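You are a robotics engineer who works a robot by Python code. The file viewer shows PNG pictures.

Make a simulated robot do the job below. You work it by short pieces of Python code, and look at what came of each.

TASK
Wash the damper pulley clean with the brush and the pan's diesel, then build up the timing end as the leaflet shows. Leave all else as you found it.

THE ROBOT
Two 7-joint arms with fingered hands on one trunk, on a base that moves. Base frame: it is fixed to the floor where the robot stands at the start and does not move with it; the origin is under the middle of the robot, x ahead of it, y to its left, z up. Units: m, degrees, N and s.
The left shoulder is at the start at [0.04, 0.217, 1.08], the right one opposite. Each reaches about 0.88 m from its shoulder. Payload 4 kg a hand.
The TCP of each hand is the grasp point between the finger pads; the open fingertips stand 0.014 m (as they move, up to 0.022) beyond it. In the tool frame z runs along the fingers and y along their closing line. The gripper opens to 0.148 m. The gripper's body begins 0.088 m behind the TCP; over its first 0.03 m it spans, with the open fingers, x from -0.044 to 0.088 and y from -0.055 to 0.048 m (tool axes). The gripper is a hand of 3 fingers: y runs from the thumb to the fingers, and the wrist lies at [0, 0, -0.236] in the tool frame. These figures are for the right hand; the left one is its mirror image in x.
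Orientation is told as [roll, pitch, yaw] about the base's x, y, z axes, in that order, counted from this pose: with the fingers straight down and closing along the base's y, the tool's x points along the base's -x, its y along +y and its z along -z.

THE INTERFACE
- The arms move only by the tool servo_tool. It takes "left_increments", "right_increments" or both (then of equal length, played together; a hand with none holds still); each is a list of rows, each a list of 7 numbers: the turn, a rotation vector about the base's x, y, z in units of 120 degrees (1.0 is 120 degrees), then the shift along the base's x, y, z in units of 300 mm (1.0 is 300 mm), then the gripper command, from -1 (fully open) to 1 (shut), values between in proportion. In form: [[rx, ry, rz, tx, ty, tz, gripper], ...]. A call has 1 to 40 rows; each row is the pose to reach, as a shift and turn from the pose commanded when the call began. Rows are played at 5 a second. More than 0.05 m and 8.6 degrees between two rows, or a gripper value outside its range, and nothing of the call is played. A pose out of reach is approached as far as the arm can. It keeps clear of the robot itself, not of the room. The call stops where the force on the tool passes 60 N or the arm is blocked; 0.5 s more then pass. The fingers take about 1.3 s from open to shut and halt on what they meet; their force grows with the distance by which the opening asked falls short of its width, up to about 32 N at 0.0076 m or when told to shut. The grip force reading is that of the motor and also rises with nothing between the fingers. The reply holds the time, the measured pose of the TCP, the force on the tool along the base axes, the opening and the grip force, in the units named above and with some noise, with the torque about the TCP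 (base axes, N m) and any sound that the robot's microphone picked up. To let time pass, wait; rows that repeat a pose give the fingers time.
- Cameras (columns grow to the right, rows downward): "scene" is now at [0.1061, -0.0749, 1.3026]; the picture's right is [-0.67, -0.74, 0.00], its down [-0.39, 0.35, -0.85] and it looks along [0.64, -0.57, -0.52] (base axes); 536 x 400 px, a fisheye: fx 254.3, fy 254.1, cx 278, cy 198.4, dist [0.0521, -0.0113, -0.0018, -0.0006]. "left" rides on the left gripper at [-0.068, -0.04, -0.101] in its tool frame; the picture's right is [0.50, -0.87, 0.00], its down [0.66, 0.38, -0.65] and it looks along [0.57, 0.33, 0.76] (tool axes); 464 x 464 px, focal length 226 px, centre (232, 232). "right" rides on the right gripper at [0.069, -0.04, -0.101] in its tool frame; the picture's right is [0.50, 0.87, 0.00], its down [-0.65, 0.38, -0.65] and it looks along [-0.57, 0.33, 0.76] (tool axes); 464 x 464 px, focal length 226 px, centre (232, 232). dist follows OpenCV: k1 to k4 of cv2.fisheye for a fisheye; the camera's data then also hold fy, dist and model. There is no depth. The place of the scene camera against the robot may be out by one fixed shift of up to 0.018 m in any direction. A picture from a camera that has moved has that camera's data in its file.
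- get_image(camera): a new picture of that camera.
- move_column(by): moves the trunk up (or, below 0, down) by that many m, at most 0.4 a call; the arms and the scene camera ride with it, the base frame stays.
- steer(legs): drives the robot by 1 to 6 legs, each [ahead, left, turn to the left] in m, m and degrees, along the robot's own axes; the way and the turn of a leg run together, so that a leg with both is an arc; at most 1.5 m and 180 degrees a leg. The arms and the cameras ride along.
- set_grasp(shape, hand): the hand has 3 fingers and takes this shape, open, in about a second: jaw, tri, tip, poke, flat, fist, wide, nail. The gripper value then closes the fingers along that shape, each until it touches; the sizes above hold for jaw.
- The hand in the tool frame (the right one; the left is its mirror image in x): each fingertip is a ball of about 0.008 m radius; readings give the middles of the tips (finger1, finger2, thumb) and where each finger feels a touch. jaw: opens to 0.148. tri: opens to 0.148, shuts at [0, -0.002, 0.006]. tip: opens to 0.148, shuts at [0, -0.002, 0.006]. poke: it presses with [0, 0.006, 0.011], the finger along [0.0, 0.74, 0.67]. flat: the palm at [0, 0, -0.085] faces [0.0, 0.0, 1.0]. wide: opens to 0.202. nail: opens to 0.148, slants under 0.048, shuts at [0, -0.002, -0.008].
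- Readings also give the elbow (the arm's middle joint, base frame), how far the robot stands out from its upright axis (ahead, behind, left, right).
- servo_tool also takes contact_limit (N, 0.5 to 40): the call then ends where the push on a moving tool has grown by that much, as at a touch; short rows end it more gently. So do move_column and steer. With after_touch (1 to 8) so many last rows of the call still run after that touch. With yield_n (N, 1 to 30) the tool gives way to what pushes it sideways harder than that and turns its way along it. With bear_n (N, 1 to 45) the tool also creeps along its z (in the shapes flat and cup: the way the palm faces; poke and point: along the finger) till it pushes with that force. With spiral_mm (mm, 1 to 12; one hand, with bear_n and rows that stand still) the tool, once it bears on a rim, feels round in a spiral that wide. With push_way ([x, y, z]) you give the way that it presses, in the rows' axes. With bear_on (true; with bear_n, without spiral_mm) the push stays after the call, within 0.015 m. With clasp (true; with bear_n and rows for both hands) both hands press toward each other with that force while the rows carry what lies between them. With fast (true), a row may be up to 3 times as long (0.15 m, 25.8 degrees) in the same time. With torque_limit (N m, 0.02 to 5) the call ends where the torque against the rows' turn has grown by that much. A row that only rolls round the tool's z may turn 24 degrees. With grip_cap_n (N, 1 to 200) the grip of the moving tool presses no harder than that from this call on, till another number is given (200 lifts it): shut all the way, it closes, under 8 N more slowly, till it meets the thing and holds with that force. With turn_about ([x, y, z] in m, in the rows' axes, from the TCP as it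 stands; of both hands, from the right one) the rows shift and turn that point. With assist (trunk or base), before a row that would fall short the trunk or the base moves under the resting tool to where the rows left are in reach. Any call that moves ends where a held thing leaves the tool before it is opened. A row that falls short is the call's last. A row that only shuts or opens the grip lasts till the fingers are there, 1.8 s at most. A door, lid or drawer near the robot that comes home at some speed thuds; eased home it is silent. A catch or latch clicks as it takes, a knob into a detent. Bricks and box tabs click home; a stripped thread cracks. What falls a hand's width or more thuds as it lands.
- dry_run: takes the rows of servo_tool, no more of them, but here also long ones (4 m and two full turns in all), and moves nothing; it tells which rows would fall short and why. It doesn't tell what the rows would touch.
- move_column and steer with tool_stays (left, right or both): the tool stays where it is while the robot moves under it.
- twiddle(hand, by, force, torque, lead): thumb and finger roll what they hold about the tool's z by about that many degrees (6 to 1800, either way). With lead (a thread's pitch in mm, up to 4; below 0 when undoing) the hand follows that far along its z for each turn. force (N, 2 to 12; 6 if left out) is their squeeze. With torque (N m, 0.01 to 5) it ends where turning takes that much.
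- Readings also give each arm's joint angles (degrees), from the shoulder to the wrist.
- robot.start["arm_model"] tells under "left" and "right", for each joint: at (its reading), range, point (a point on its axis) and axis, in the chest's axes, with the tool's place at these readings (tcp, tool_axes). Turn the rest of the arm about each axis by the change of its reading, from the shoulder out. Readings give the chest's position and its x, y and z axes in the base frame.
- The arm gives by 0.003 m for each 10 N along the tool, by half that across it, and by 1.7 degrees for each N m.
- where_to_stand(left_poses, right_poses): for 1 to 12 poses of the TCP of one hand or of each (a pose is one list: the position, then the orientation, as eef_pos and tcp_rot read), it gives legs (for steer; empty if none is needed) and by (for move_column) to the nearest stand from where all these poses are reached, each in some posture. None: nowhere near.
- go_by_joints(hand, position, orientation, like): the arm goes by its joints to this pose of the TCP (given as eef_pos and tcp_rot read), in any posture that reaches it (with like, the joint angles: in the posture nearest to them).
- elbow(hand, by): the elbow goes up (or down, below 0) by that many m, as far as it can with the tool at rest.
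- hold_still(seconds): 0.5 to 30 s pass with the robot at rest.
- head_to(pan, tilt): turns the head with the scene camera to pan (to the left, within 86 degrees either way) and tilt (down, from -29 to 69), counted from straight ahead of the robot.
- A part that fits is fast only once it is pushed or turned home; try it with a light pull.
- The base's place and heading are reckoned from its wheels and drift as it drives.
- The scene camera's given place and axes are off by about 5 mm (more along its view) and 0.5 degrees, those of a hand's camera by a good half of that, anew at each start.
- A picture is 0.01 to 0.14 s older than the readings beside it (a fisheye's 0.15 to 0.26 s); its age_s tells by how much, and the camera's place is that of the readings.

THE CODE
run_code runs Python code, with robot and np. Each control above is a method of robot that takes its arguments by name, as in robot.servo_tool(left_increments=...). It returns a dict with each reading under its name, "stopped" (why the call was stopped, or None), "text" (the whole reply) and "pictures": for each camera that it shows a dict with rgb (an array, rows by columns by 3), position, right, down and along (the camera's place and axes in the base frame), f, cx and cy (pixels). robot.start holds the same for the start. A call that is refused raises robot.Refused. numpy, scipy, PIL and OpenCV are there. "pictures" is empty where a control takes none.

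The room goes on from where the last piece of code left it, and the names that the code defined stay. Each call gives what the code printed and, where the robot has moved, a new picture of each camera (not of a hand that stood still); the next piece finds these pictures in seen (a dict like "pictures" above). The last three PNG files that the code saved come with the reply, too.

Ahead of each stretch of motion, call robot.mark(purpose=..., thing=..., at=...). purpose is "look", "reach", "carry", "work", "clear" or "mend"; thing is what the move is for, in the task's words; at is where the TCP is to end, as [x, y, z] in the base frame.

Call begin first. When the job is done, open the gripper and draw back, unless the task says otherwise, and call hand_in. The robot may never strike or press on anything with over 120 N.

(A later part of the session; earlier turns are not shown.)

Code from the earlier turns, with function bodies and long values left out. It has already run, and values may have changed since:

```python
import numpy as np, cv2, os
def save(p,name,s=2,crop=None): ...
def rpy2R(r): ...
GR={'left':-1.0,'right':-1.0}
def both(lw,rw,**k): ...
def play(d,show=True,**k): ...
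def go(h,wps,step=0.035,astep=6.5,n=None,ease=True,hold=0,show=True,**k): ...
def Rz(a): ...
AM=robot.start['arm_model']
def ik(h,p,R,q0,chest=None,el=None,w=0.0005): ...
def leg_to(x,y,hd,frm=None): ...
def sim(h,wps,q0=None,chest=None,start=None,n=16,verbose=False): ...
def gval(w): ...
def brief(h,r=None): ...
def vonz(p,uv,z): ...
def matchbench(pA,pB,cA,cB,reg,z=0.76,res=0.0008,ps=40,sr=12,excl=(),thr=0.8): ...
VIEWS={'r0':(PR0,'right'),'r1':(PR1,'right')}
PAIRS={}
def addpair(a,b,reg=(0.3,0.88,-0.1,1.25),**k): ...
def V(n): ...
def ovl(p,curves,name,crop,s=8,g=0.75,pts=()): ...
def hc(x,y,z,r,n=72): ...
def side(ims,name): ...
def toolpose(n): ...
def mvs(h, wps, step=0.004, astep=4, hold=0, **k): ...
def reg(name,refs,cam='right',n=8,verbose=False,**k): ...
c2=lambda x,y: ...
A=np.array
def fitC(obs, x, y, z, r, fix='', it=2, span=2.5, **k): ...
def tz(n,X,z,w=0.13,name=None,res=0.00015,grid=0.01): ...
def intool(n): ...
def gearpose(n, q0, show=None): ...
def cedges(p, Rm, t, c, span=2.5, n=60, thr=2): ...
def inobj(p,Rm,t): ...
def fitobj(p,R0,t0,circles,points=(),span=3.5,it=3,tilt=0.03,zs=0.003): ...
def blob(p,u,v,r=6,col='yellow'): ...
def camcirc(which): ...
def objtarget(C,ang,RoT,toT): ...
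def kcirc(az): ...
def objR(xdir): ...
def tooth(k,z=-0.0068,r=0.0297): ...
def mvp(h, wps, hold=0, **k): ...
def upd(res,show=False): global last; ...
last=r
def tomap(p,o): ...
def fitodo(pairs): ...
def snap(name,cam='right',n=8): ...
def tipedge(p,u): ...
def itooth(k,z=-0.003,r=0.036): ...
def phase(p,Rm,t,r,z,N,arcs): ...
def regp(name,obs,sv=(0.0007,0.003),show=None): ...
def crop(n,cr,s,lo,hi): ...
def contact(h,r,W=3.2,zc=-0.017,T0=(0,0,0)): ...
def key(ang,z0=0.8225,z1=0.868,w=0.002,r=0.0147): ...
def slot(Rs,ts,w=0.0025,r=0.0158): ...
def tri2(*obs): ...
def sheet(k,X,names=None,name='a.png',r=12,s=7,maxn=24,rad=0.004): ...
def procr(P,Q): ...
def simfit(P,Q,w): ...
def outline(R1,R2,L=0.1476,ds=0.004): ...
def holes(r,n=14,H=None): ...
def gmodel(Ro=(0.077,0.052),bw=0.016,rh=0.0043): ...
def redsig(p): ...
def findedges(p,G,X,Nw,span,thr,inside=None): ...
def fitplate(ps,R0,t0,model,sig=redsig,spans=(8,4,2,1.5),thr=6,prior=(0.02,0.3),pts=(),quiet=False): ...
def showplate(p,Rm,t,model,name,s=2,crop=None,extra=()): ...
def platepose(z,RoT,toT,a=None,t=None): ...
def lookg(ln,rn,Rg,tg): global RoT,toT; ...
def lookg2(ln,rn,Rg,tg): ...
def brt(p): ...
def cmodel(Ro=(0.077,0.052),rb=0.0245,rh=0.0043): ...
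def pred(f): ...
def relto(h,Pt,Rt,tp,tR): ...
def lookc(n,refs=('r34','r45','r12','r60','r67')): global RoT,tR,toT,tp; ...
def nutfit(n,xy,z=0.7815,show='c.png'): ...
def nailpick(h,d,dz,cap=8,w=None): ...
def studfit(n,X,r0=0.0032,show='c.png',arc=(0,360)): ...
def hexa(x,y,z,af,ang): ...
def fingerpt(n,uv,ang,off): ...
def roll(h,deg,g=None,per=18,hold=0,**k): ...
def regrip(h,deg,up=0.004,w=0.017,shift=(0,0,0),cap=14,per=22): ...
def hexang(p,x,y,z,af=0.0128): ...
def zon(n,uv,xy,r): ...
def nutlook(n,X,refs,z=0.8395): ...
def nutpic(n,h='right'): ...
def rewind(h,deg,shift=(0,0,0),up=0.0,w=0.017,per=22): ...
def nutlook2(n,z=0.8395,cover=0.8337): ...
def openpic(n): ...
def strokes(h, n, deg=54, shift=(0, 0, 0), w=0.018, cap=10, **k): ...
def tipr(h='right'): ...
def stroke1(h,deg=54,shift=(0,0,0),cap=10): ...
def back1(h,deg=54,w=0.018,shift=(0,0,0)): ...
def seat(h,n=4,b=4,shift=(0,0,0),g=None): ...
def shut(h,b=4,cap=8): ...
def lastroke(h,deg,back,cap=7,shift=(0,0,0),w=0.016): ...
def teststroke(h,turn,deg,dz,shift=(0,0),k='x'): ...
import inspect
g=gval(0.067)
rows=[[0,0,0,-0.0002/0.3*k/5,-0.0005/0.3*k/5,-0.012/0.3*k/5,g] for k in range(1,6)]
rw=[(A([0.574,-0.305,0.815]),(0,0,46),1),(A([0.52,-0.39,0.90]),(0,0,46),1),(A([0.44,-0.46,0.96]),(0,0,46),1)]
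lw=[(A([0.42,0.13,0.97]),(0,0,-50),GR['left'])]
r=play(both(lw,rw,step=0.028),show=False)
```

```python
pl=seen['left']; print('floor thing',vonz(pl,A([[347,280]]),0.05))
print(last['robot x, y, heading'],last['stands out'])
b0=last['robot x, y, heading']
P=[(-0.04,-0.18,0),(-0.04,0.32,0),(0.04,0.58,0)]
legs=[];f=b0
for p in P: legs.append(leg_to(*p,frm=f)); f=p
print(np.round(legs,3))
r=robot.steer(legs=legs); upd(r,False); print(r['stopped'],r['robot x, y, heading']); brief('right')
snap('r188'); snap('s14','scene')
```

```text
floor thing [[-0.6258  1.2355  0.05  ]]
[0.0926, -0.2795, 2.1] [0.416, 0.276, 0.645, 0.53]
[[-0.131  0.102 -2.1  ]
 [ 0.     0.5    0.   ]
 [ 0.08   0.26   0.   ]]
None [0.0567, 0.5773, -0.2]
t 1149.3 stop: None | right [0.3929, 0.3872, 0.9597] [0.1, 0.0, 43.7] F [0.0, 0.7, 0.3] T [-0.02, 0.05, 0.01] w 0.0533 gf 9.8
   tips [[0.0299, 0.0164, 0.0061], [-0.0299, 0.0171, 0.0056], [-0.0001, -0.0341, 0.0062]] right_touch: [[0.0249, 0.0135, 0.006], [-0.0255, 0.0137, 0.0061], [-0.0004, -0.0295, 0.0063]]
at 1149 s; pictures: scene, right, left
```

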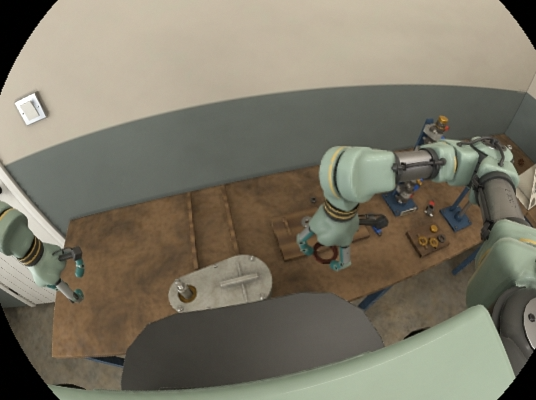

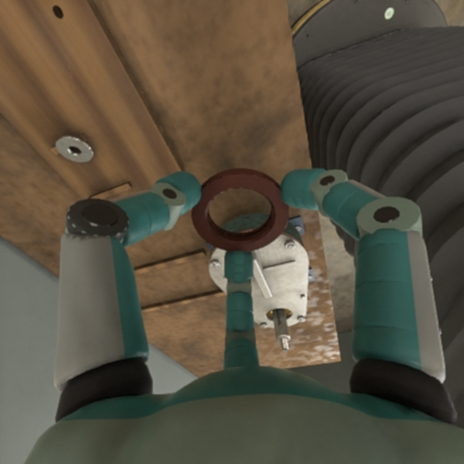

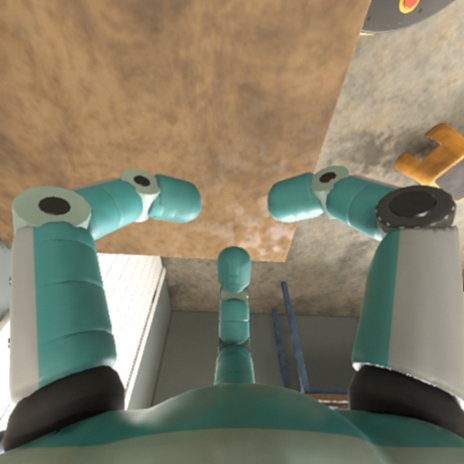

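```python
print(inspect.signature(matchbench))
refs=['r26','r34','r45','r52','r55','r12','r59','r60','r72','r35','r36','r37','r70','r109','r127','r155']
ns={b:addpair('r188',b) for b in refs}; print(ns)
prs=[('r188',b) for b in refs if ('r188',b) in PAIRS]
print(fitodo(prs) if prs else None)
cur=[hc(0.4001,0.7201,0.8337,0.025),hc(0.4001,0.7201,0.8795,0.0125),hc(0.4001,0.7201,0.9003,0.006)]
a=ovl(V('r188'),cur,None,(240,280,330,370),s=9); b=ovl(V('s14'),cur,None,(150,255,230,325),s=11)
side([a,b],'a.png')
```

```text
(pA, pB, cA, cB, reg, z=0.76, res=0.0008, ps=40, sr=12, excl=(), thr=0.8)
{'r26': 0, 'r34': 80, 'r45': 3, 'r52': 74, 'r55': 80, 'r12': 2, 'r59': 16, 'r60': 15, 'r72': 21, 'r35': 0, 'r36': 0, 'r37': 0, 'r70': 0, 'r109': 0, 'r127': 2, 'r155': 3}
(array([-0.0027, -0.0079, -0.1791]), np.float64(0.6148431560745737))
at 1149 s; pictures: a.png
```

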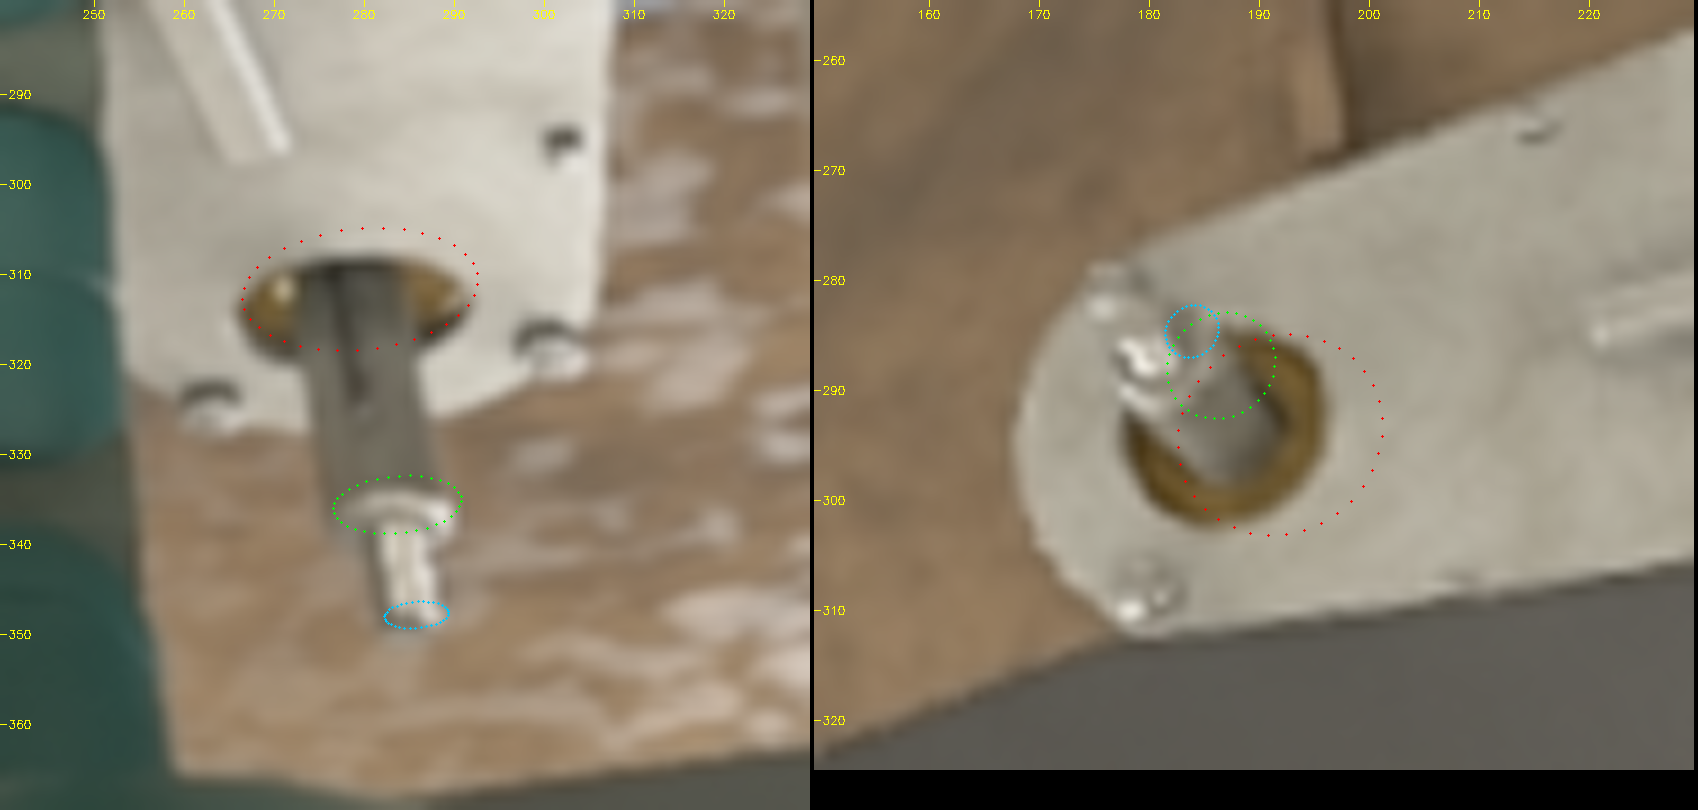

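```python
ODO=A([-0.0022,-0.0073,-0.18])
def toodom(X):
    c=A([0.4,0.65,0]); X=A(X,float); return Rz(-ODO[2])@(X-c-[ODO[0],ODO[1],0])+c
CK=A([0.4001,0.7201,0.8337]); c=toodom(CK); print(c)
wps=[(A([0.40,0.66,0.955]),(0,0,48),1),(A([c[0],c[1]-0.003,0.935]),(0,0,50),1),(A([c[0],c[1],0.922]),(0,0,50),1)]
sim('right',wps)
r=go('right',wps,step=0.035,show=False); brief('right')
tp=reg('r189',['r26','r34','r45','r52','r55','r12','r59','r60','r72']); print(tp[0])
cur=[hc(0.4001,0.7201,0.8337,0.025),hc(0.4001,0.7201,0.8795,0.0125),hc(0.4001,0.7201,0.9003,0.006)]
a=ovl(V('r189'),cur,'a.png',(160,110,320,270),s=7)
```

```text
[0.4021 0.7274 0.8337]
right end q [  74.   -9.  -94.   94.  109. -109.   -2.] el [0.435 0.45  1.169] short 0.0 {'leaflet': 0.824, 'post': 0.316, 'pattern': 0.214}
t 1152.3 stop: None | right [0.4012, 0.7266, 0.9213] [0.1, 0.1, 49.9] F [-0.1, -0.2, -0.7] T [-0.01, -0.02, 0.0] w 0.0533 gf 9.7
   tips [[0.0295, 0.0162, 0.0047], [-0.0299, 0.0171, 0.0056], [-0.0001, -0.0341, 0.0062]] right_touch: [[0.0249, 0.0148, 0.0058], [-0.025, 0.0142, 0.0059], [-0.0002, -0.0285, 0.0057]]
r189 matches [31, 5, 52, 80, 80, 80, 13, 8, 80] corr mm [ 0.22 -1.83 -1.93] deg [-0.04  0.17 -0.02] rms 0.61
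[0.3976 0.7172 0.9228]
at 1152 s; pictures: scene, right, a.png
```

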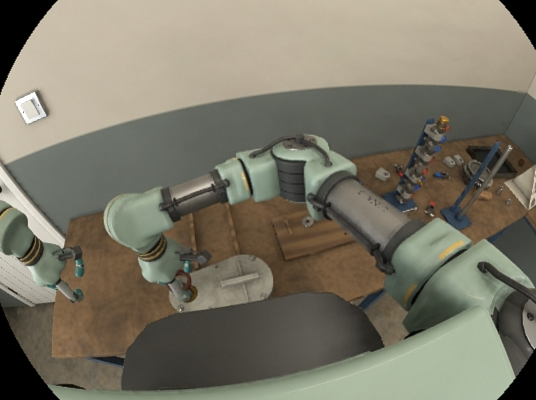

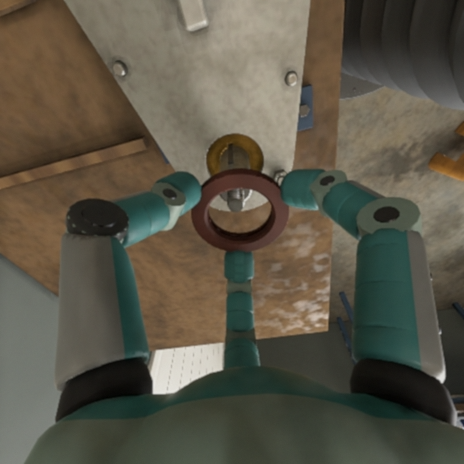

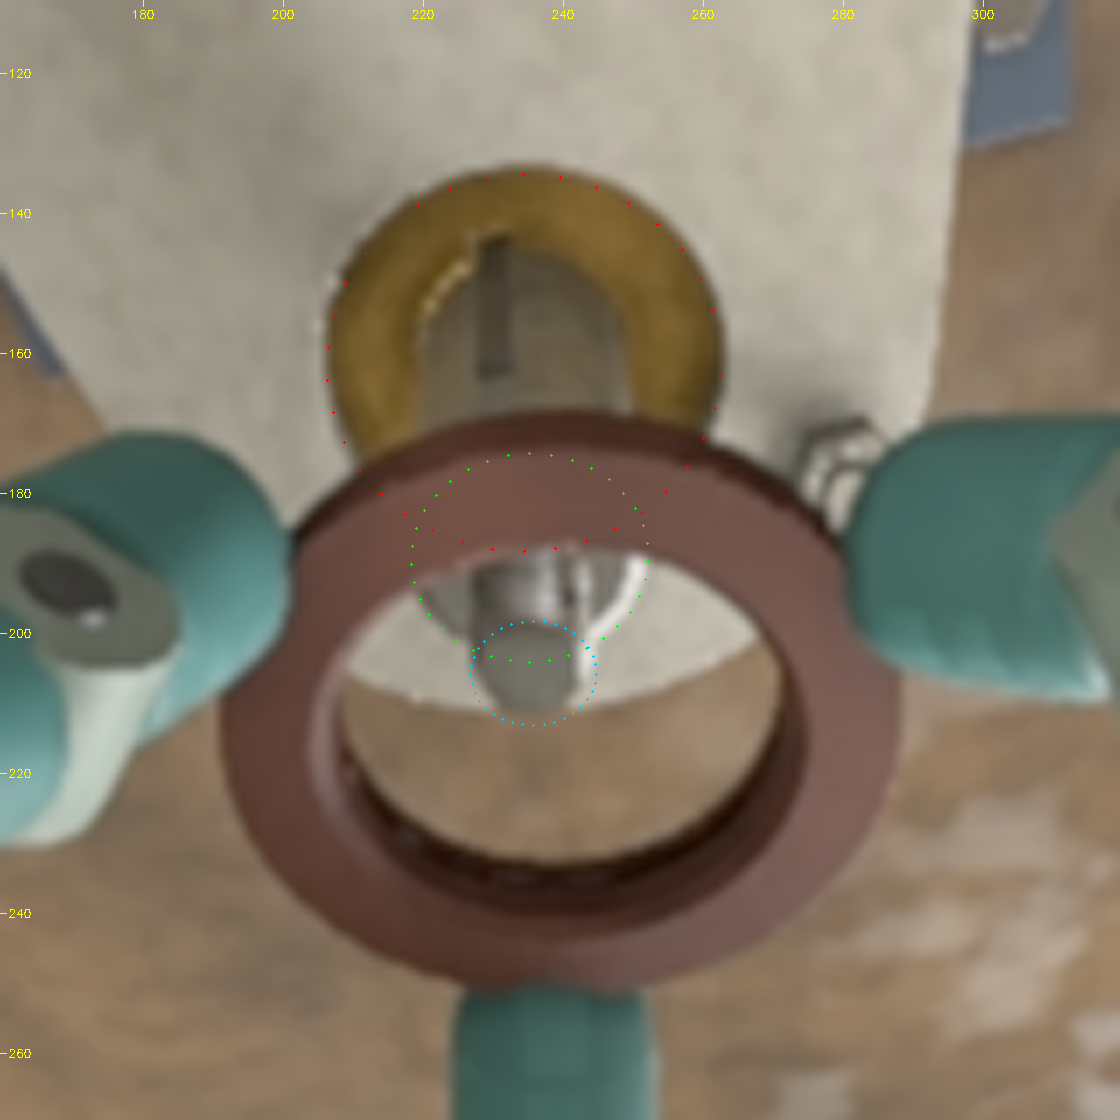

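```python
def sealfit(n,yaw=50):
    p=V(n); tp=toolpose(n)[0]; az=210+yaw
    far=(az+180-50,az+180+50)
    zt=tp[2]-0.0049
    # top outer edge on the far side and the flanks; bore's lower edge on the far side; flange's lower edge near side
    o=fitC([(p,(az+75,az+165)),(p,(az+195,az+285))],tp[0],tp[1],zt,0.0289,fix='r',span=3,thr=2)
    o2=fitC([(p,(az+75,az+165)),(p,(az+195,az+285))],tp[0],tp[1],zt,0.0289,fix='zr',span=3,thr=2)
    i=fitC([(p,(az+180-65,az+180+65))],tp[0],tp[1],zt-0.0095,0.0197,fix='zr',span=3)
    i2=fitC([(p,(az-60,az+60))],tp[0],tp[1],zt-0.0015,0.0197,fix='zr',span=3)
    print('tool',tp,'\n outer',o,'\n outer zfix',o2,'\n bore low',i,'\n bore near',i2)
    return o2[0],i[0]
o,i=sealfit('r189')
p=V('r189')
print('hole',fitC([(p,(260-110,260+110))],0.4001,0.7201,0.8337,0.025,fix='z'))
print('hole',fitC([(p,(260-110,260+110))],0.4001,0.7201,0.8337,0.0255,fix='zr'))
a=ovl(p,[hc(*o),hc(*i),hc(o[0],o[1],o[2]-0.0035,0.0289),hc(o[0],o[1],o[2]-0.0095,0.025),hc(o[0],o[1],o[2],0.0215)],'a.png',(180,155,300,265),s=10)
```

```text
tool [0.3976 0.7172 0.9228] 
 outer (array([0.3976, 0.7168, 0.9184, 0.0289]), [72, 71], 0.1) 
 outer zfix (array([0.3976, 0.7174, 0.9179, 0.0289]), [72, 71], 0.16) 
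 bore low (array([0.3974, 0.7175, 0.9084, 0.0197]), [72], 0.07) 
 bore near (array([0.3979, 0.7169, 0.9164, 0.0197]), [68], 0.12)
hole (array([0.3999, 0.7196, 0.8337, 0.0256]), [72], 0.08)
hole (array([0.3999, 0.7195, 0.8337, 0.0255]), [72], 0.12)
at 1152 s; pictures: a.png
```

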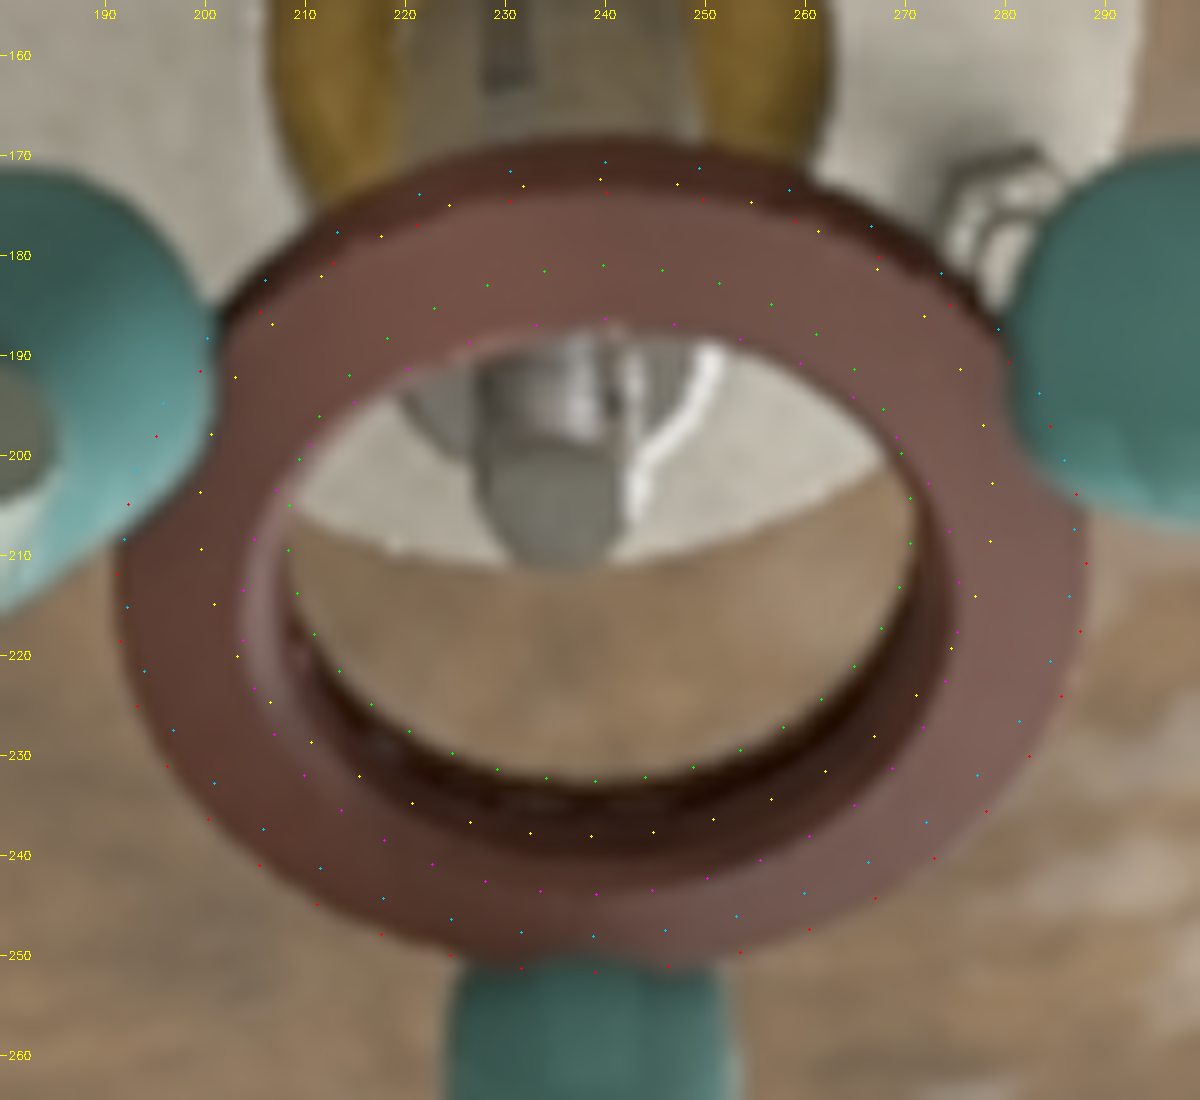

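```python
r=mvs('right',[((0.0023,0.0024,-0.012),0,None,0.008),((0.0023,0.0024,-0.068),0,None,0.012)]); brief('right')
tp=reg('r190',['r26','r34','r45','r52','r55','r12','r59','r60','r72','r189'])
o,i=sealfit('r190'); p=V('r190')
a=ovl(p,[hc(*o),hc(*i),hc(0.3999,0.7196,0.8337,0.0255),hc(0.4001,0.7201,0.8795,0.0125),hc(0.4001,0.7201,0.9003,0.006)],'a.png',(170,140,310,320),s=7)
```

```text
t 1154.1 stop: None | right [0.4039, 0.7295, 0.8536] [0.1, 0.0, 49.9] F [0.9, 0.2, 0.3] T [-0.05, 0.0, -0.01] w 0.0533 gf 10.4
   tips [[0.0295, 0.0162, 0.0047], [-0.0299, 0.0171, 0.0056], [-0.0001, -0.0341, 0.0062]] right_touch: [[0.0247, 0.0132, 0.0058], [-0.0247, 0.0139, 0.0065], [0.0, -0.0286, 0.0054]]
r190 matches [48, 33, 55, 80, 80, 80, 9, 12, 80, 80] corr mm [ 1.73 -1.74 -2.26] deg [-0.06  0.09  0.02] rms 0.52
tool [0.4007 0.7197 0.8541] 
 outer (array([0.4006, 0.7187, 0.8505, 0.0289]), [51, 57], 0.13) 
 outer zfix (array([0.4007, 0.7202, 0.8492, 0.0289]), [47, 58], 0.26) 
 bore low (array([0.3997, 0.7207, 0.8397, 0.0197]), [12], 0.42) 
 bore near (array([0.4   , 0.7197, 0.8477, 0.0197]), [67], 0.21)
at 1154 s; pictures: scene, right, a.png
```

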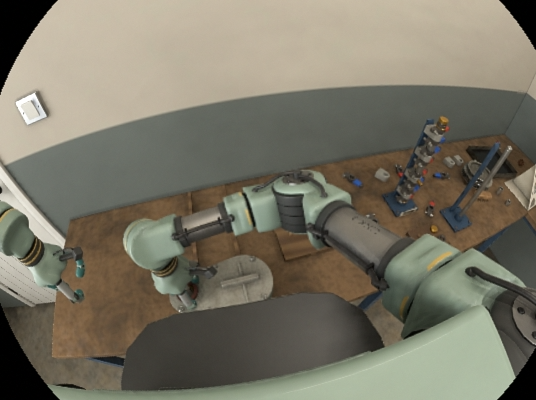

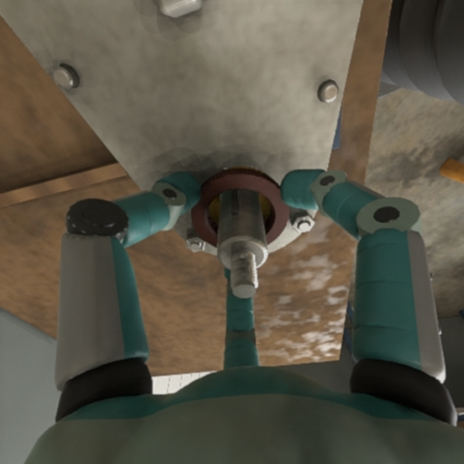

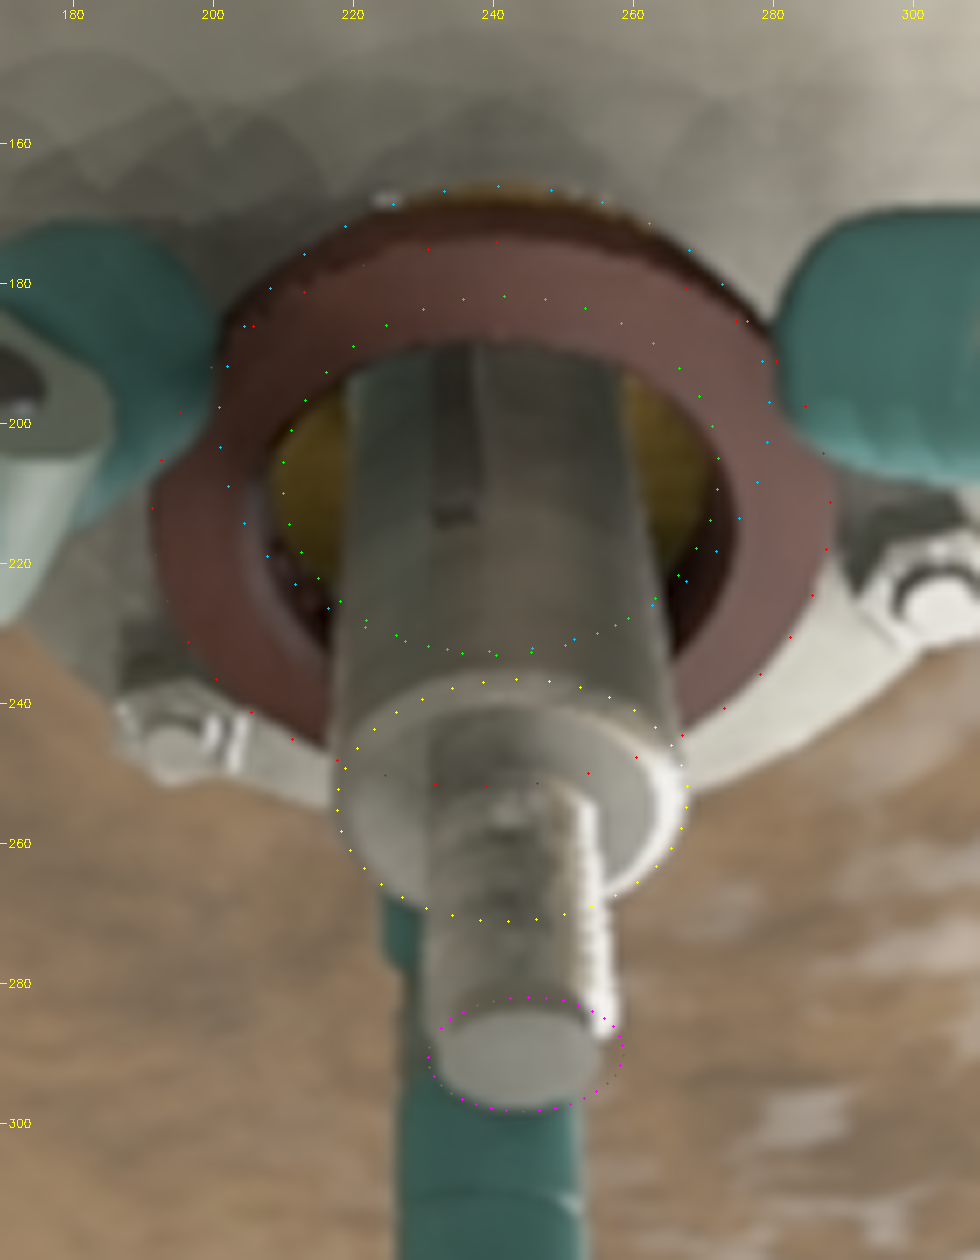

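```python
r=mvs('right',[((-0.0005,0,-0.002),0,None,0.002),((-0.0005,0,-0.012),0,None,0.002)],contact_limit=4); brief('right'); print([l for l in r['text'].split('\n') if 'heard' in l])
tp=reg('r191',['r26','r34','r45','r52','r55','r12','r59','r60','r72','r189','r190'])
o,i=sealfit('r191'); p=V('r191')
a=ovl(p,[hc(*o),hc(0.3999,0.7196,0.8337,0.0255),hc(0.4001,0.7201,0.8795,0.0125),hc(0.4001,0.7201,0.9003,0.006)],'a.png',(170,140,310,320),s=7)
```

```text
t 1155.9 stop: stopped in row 7 (right hand): the force on the tool changed by as much as was asked; the commanded pose now lies on the row's line, as far along as the tool got | right [0.4037, 0.7305, 0.8525] [0.4, -0.1, 49.9] F [-2.0, -0.7, 3.5] T [0.01, 0.1, -0.02] w 0.047 gf 10.2
   tips [[0.0251, 0.0137, 0.0048], [-0.026, 0.0132, 0.0033], [-0.0009, -0.0289, 0.0041]] right_touch: [[0.0249, 0.0126, 0.0129], [-0.0253, 0.0143, 0.0133], [0.0035, -0.0301, 0.0131]]
   | heard: snap
   | stopped in row 7 (right hand): the force on the tool changed by as much as was asked; the commanded pose now lies on the row's line, as far along as the tool got
['heard: snap']
r191 matches [43, 44, 53, 80, 80, 80, 9, 17, 80, 80, 80] corr mm [ 0.88 -2.39 -2.64] deg [ 0.    0.08 -0.02] rms 0.51
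tool [0.3996 0.7211 0.8523] 
 outer (array([0.3986, 0.7187, 0.8502, 0.0289]), [36, 43], 0.36) 
 outer zfix (array([0.3983, 0.7218, 0.8474, 0.0289]), [30, 41], 0.29) 
 bore low (array([0.3995, 0.7233, 0.8379, 0.0197]), [17], 0.3) 
 bore near (array([0.3987, 0.719 , 0.8459, 0.0197]), [14], 0.31)
at 1156 s; pictures: scene, right, a.png
```

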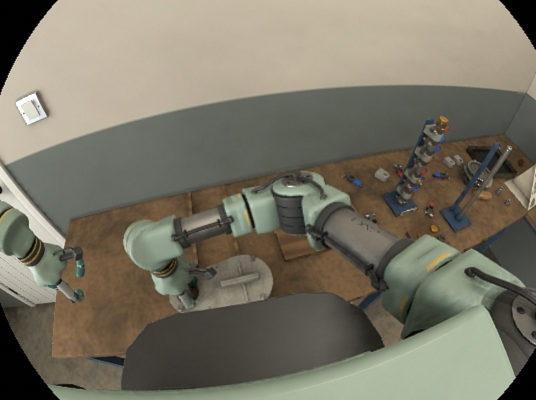

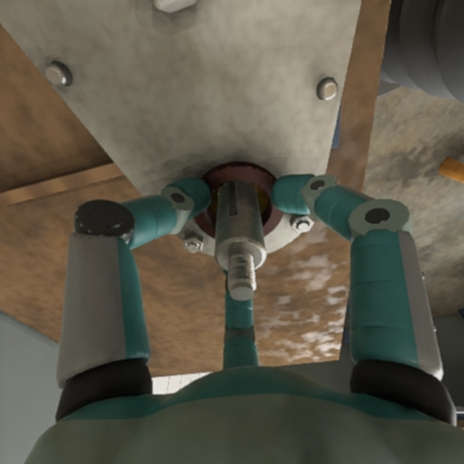

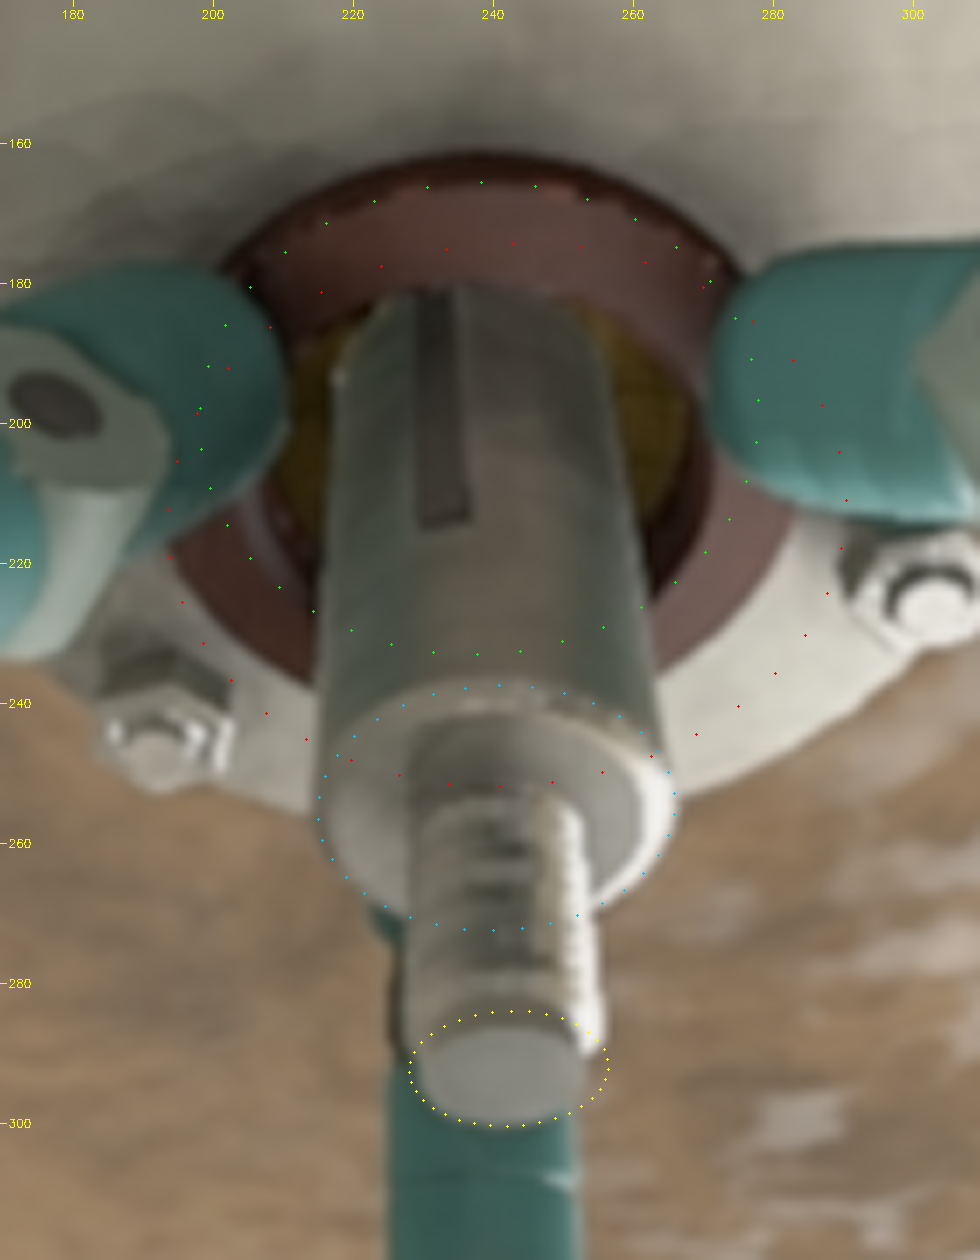

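```python
robot.mark(purpose='work',thing='oil seal',at=[0.4035,0.730,0.852])
g=gval(0.037)
r=robot.servo_tool(right_increments=[[0,0,0,0,-0.0005/0.3,0.0025/0.3,g]]*2); upd(r,False); GR['right']=g; brief('right')
r=robot.servo_tool(right_increments=[[0,0,0,0,0,0,g]]*8,bear_n=20); upd(r,False); brief('right'); print([l for l in r['text'].split('\n') if 'heard' in l or 'mean' in l])
tp=reg('r192',['r26','r34','r45','r52','r55','r12','r59','r60','r72','r189','r190']); print(tp[0])
p=V('r192')
a=ovl(p,[hc(0.4001,0.7199,0.8392,0.0289),hc(0.4001,0.7199,0.8337,0.0289),hc(0.4001,0.7201,0.8795,0.0125),hc(0.4001,0.7201,0.9003,0.006)],'a.png',(170,140,310,320),s=7)
```

```text
t 1156.6 stop: None | right [0.4036, 0.7296, 0.8521] [0.3, -0.3, 49.9] F [-0.2, 2.6, -3.4] T [0.07, 0.0, 0.02] w 0.0458 gf 10.1
   tips [[0.0244, 0.0152, 0.0047], [-0.026, 0.0139, 0.0047], [-0.0009, -0.0289, 0.0041]] right_touch: [[0.0241, 0.0141, 0.0141], [-0.0248, 0.0154, 0.0136], [0.0014, -0.0284, 0.0128]]
t 1158.4 stop: None | right [0.4031, 0.7298, 0.8523] [0.5, -0.4, 49.9] F [-1.7, -2.4, 19.3] T [-0.05, 0.01, -0.08] w 0.0475 gf 10.1
   tips [[0.0253, 0.0154, 0.0051], [-0.026, 0.0139, 0.0047], [-0.0009, -0.0289, 0.0041]] right_touch: [[0.0247, 0.0145, 0.0132], [-0.0247, 0.0135, 0.0125], [0.0007, -0.0288, 0.0129]]
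['left_mean force: [0.2, -0.05, 0.04]', 'right_mean force: [-1.23, -0.48, 16.43]']
r192 matches [47, 38, 56, 80, 80, 80, 9, 15, 80, 80, 80] corr mm [ 1.88 -1.62 -1.91] deg [-0.07  0.06 -0.02] rms 0.51
[0.3995 0.7205 0.8521]
at 1158 s; pictures: scene, a.png
```

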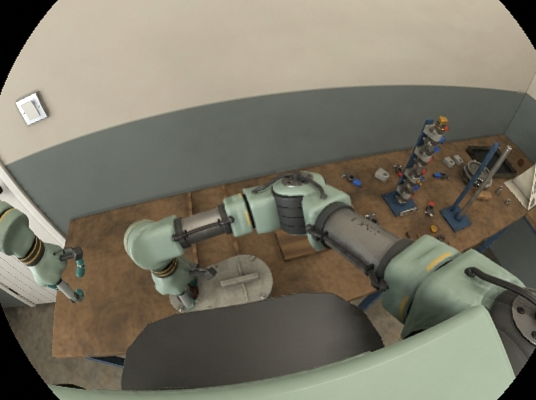

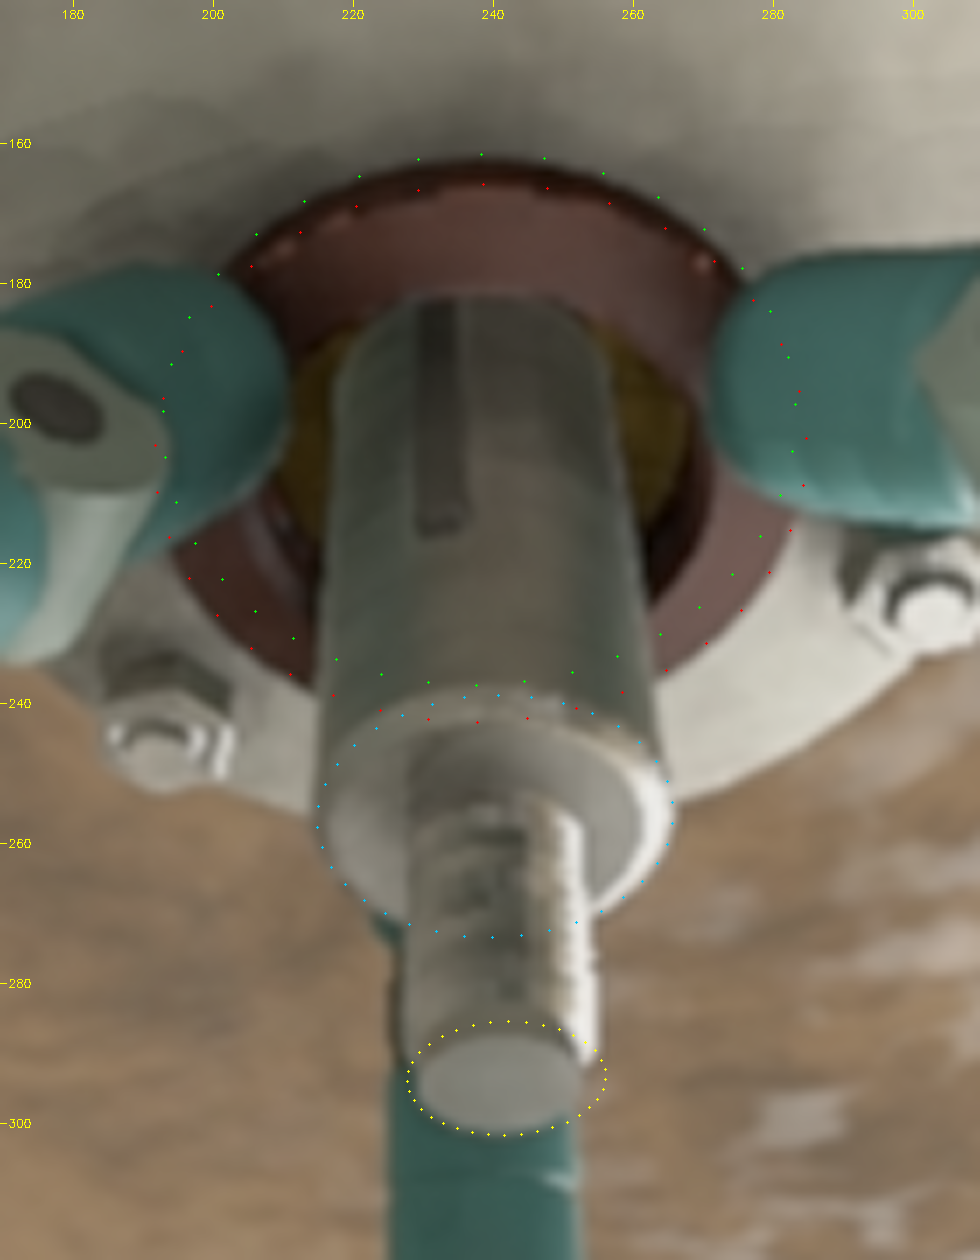

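```python
robot.mark(purpose='clear',thing='oil seal',at=[0.403,0.729,0.935])
r=mvs('right',[((0,0,0.008),0,gval(0.052),0.006),((0,0,0.03),0,gval(0.075),0.015),((0,0,0.082),0,gval(0.10),0.026)]); brief('right')
tp=reg('r193',['r26','r34','r45','r52','r55','r12','r59','r60','r72','r189','r190']); print(tp[0])
p=V('r193')
print(fitC([(p,(260+60,260+130)),(p,(260-130,260-60))],0.4001,0.7199,0.8388,0.0289,fix='zr'),fitC([(p,(260-50,260+50))],0.4001,0.7199,0.8388,0.0289,fix='zr'))
a=ovl(p,[hc(0.4001,0.7199,0.8388,0.0289)],'a.png',(170,95,300,215),s=9)
```

```text
t 1160.2 stop: None | right [0.4057, 0.7289, 0.9262] [0.1, -0.2, 49.8] F [0.8, -0.7, -0.6] T [0.05, 0.03, 0.01] w 0.098 gf 0.1
   tips [[0.0505, 0.0296, 0.006], [-0.0498, 0.029, 0.0066], [0.0004, -0.0575, 0.0059]] right no touch
r193 matches [80, 33, 80, 80, 80, 80, 15, 12, 55, 80, 80] corr mm [ 0.72 -2.12 -2.38] deg [-0.    0.14 -0.01] rms 0.59
[0.4016 0.7202 0.9263]
(array([0.4006, 0.7205, 0.8388, 0.0289]), [70, 72], 0.25) (array([0.4004, 0.7187, 0.8388, 0.0289]), [72], 0.06)
at 1160 s; pictures: scene, right, a.png
```

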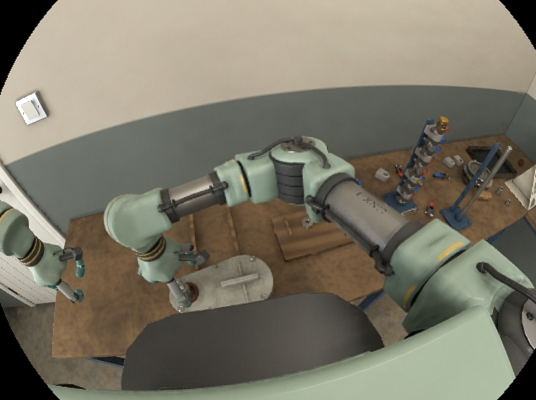

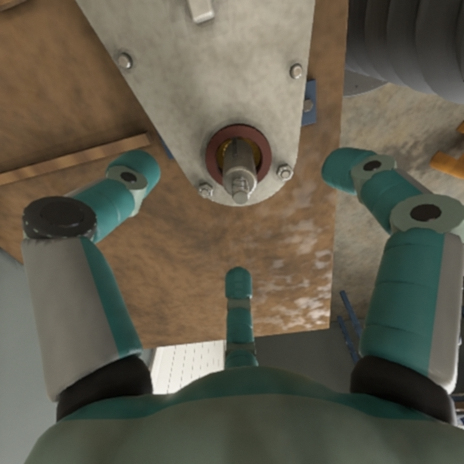

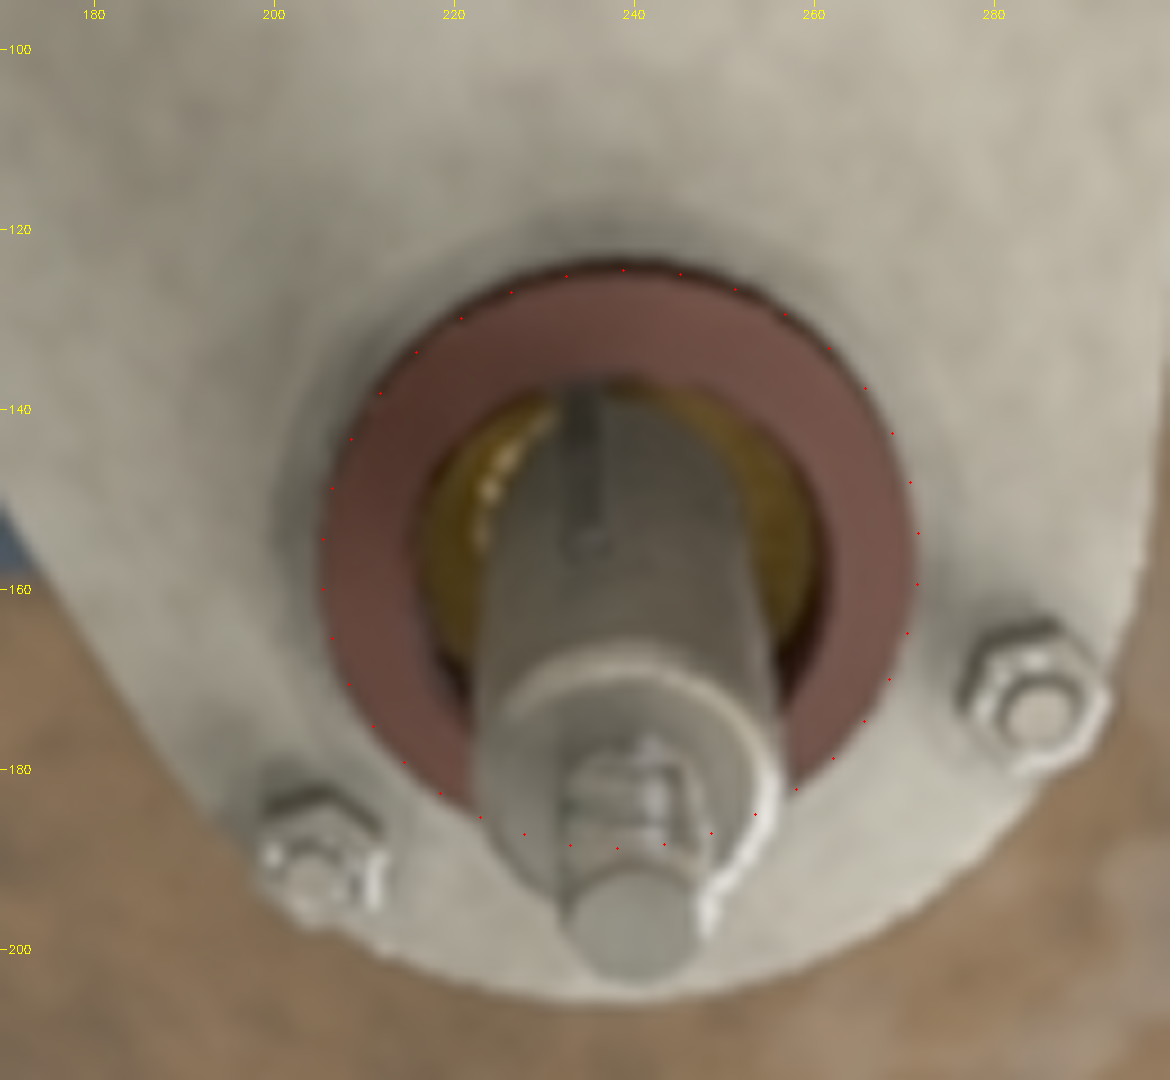

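```python
pics={k:v for k,v in globals().items() if isinstance(v,dict) and 'rgb' in v and 'position' in v}
print([(k,np.round(v['position'],2).tolist()) for k,v in pics.items()])
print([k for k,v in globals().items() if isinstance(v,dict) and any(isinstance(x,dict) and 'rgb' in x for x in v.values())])
a=crop('r187',(0,40,160,215),6,0,230); b=crop('r181',(20,115,185,255),6,0,230)
side([a,b],'a.png')
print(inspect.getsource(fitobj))
```

```text
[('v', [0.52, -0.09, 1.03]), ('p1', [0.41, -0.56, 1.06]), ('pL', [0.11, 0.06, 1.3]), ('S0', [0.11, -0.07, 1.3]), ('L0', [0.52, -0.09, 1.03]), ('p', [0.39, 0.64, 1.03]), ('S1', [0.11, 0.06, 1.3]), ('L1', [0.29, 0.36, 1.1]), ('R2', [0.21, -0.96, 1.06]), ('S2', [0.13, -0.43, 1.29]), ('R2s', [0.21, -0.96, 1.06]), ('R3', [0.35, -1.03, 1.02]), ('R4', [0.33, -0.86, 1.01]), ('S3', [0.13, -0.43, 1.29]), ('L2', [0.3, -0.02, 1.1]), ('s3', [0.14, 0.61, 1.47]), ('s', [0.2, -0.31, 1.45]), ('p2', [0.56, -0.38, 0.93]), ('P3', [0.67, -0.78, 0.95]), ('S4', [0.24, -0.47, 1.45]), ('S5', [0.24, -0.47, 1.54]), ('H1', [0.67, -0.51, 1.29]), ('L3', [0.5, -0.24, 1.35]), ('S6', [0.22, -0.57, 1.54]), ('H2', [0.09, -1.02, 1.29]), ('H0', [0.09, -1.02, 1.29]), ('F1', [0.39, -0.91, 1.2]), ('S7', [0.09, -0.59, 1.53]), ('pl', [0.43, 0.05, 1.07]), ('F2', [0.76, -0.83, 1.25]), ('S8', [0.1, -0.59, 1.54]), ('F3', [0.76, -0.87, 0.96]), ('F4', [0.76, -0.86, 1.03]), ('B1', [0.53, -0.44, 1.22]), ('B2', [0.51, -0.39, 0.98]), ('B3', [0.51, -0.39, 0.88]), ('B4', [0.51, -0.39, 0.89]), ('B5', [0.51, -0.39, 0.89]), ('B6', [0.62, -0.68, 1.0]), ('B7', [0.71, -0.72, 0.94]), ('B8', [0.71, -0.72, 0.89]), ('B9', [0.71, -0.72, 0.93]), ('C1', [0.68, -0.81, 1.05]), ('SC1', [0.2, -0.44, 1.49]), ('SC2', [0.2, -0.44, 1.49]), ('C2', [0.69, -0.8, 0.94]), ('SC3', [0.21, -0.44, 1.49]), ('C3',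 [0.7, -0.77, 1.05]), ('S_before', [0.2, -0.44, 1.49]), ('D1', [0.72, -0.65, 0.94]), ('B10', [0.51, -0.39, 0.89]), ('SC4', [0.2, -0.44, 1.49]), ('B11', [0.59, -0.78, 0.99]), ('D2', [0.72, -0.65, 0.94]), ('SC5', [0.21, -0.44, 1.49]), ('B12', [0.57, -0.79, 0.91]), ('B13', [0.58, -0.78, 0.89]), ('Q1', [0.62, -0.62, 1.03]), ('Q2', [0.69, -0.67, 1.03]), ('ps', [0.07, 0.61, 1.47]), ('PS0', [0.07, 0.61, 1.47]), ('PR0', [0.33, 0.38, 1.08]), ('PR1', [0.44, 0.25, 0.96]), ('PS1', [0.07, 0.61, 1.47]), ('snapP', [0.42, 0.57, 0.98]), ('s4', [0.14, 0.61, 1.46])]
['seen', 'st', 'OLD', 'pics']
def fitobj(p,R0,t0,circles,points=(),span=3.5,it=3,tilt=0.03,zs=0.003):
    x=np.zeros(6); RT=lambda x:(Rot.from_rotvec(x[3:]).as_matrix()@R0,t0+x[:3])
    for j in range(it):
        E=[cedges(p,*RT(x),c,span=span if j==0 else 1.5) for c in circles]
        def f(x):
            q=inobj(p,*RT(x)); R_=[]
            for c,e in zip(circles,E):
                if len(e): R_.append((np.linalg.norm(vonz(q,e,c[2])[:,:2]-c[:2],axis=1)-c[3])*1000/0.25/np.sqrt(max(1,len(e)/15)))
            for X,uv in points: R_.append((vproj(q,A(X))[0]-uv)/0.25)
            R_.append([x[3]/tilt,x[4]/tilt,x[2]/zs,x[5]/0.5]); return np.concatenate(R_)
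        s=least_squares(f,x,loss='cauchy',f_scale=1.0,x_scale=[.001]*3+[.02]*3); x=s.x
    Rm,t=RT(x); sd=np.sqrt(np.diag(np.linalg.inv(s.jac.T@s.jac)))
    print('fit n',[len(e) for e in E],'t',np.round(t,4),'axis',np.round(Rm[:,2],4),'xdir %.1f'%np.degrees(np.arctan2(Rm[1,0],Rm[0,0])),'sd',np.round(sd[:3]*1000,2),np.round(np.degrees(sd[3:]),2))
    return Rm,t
at 1160 s; pictures: a.png
```

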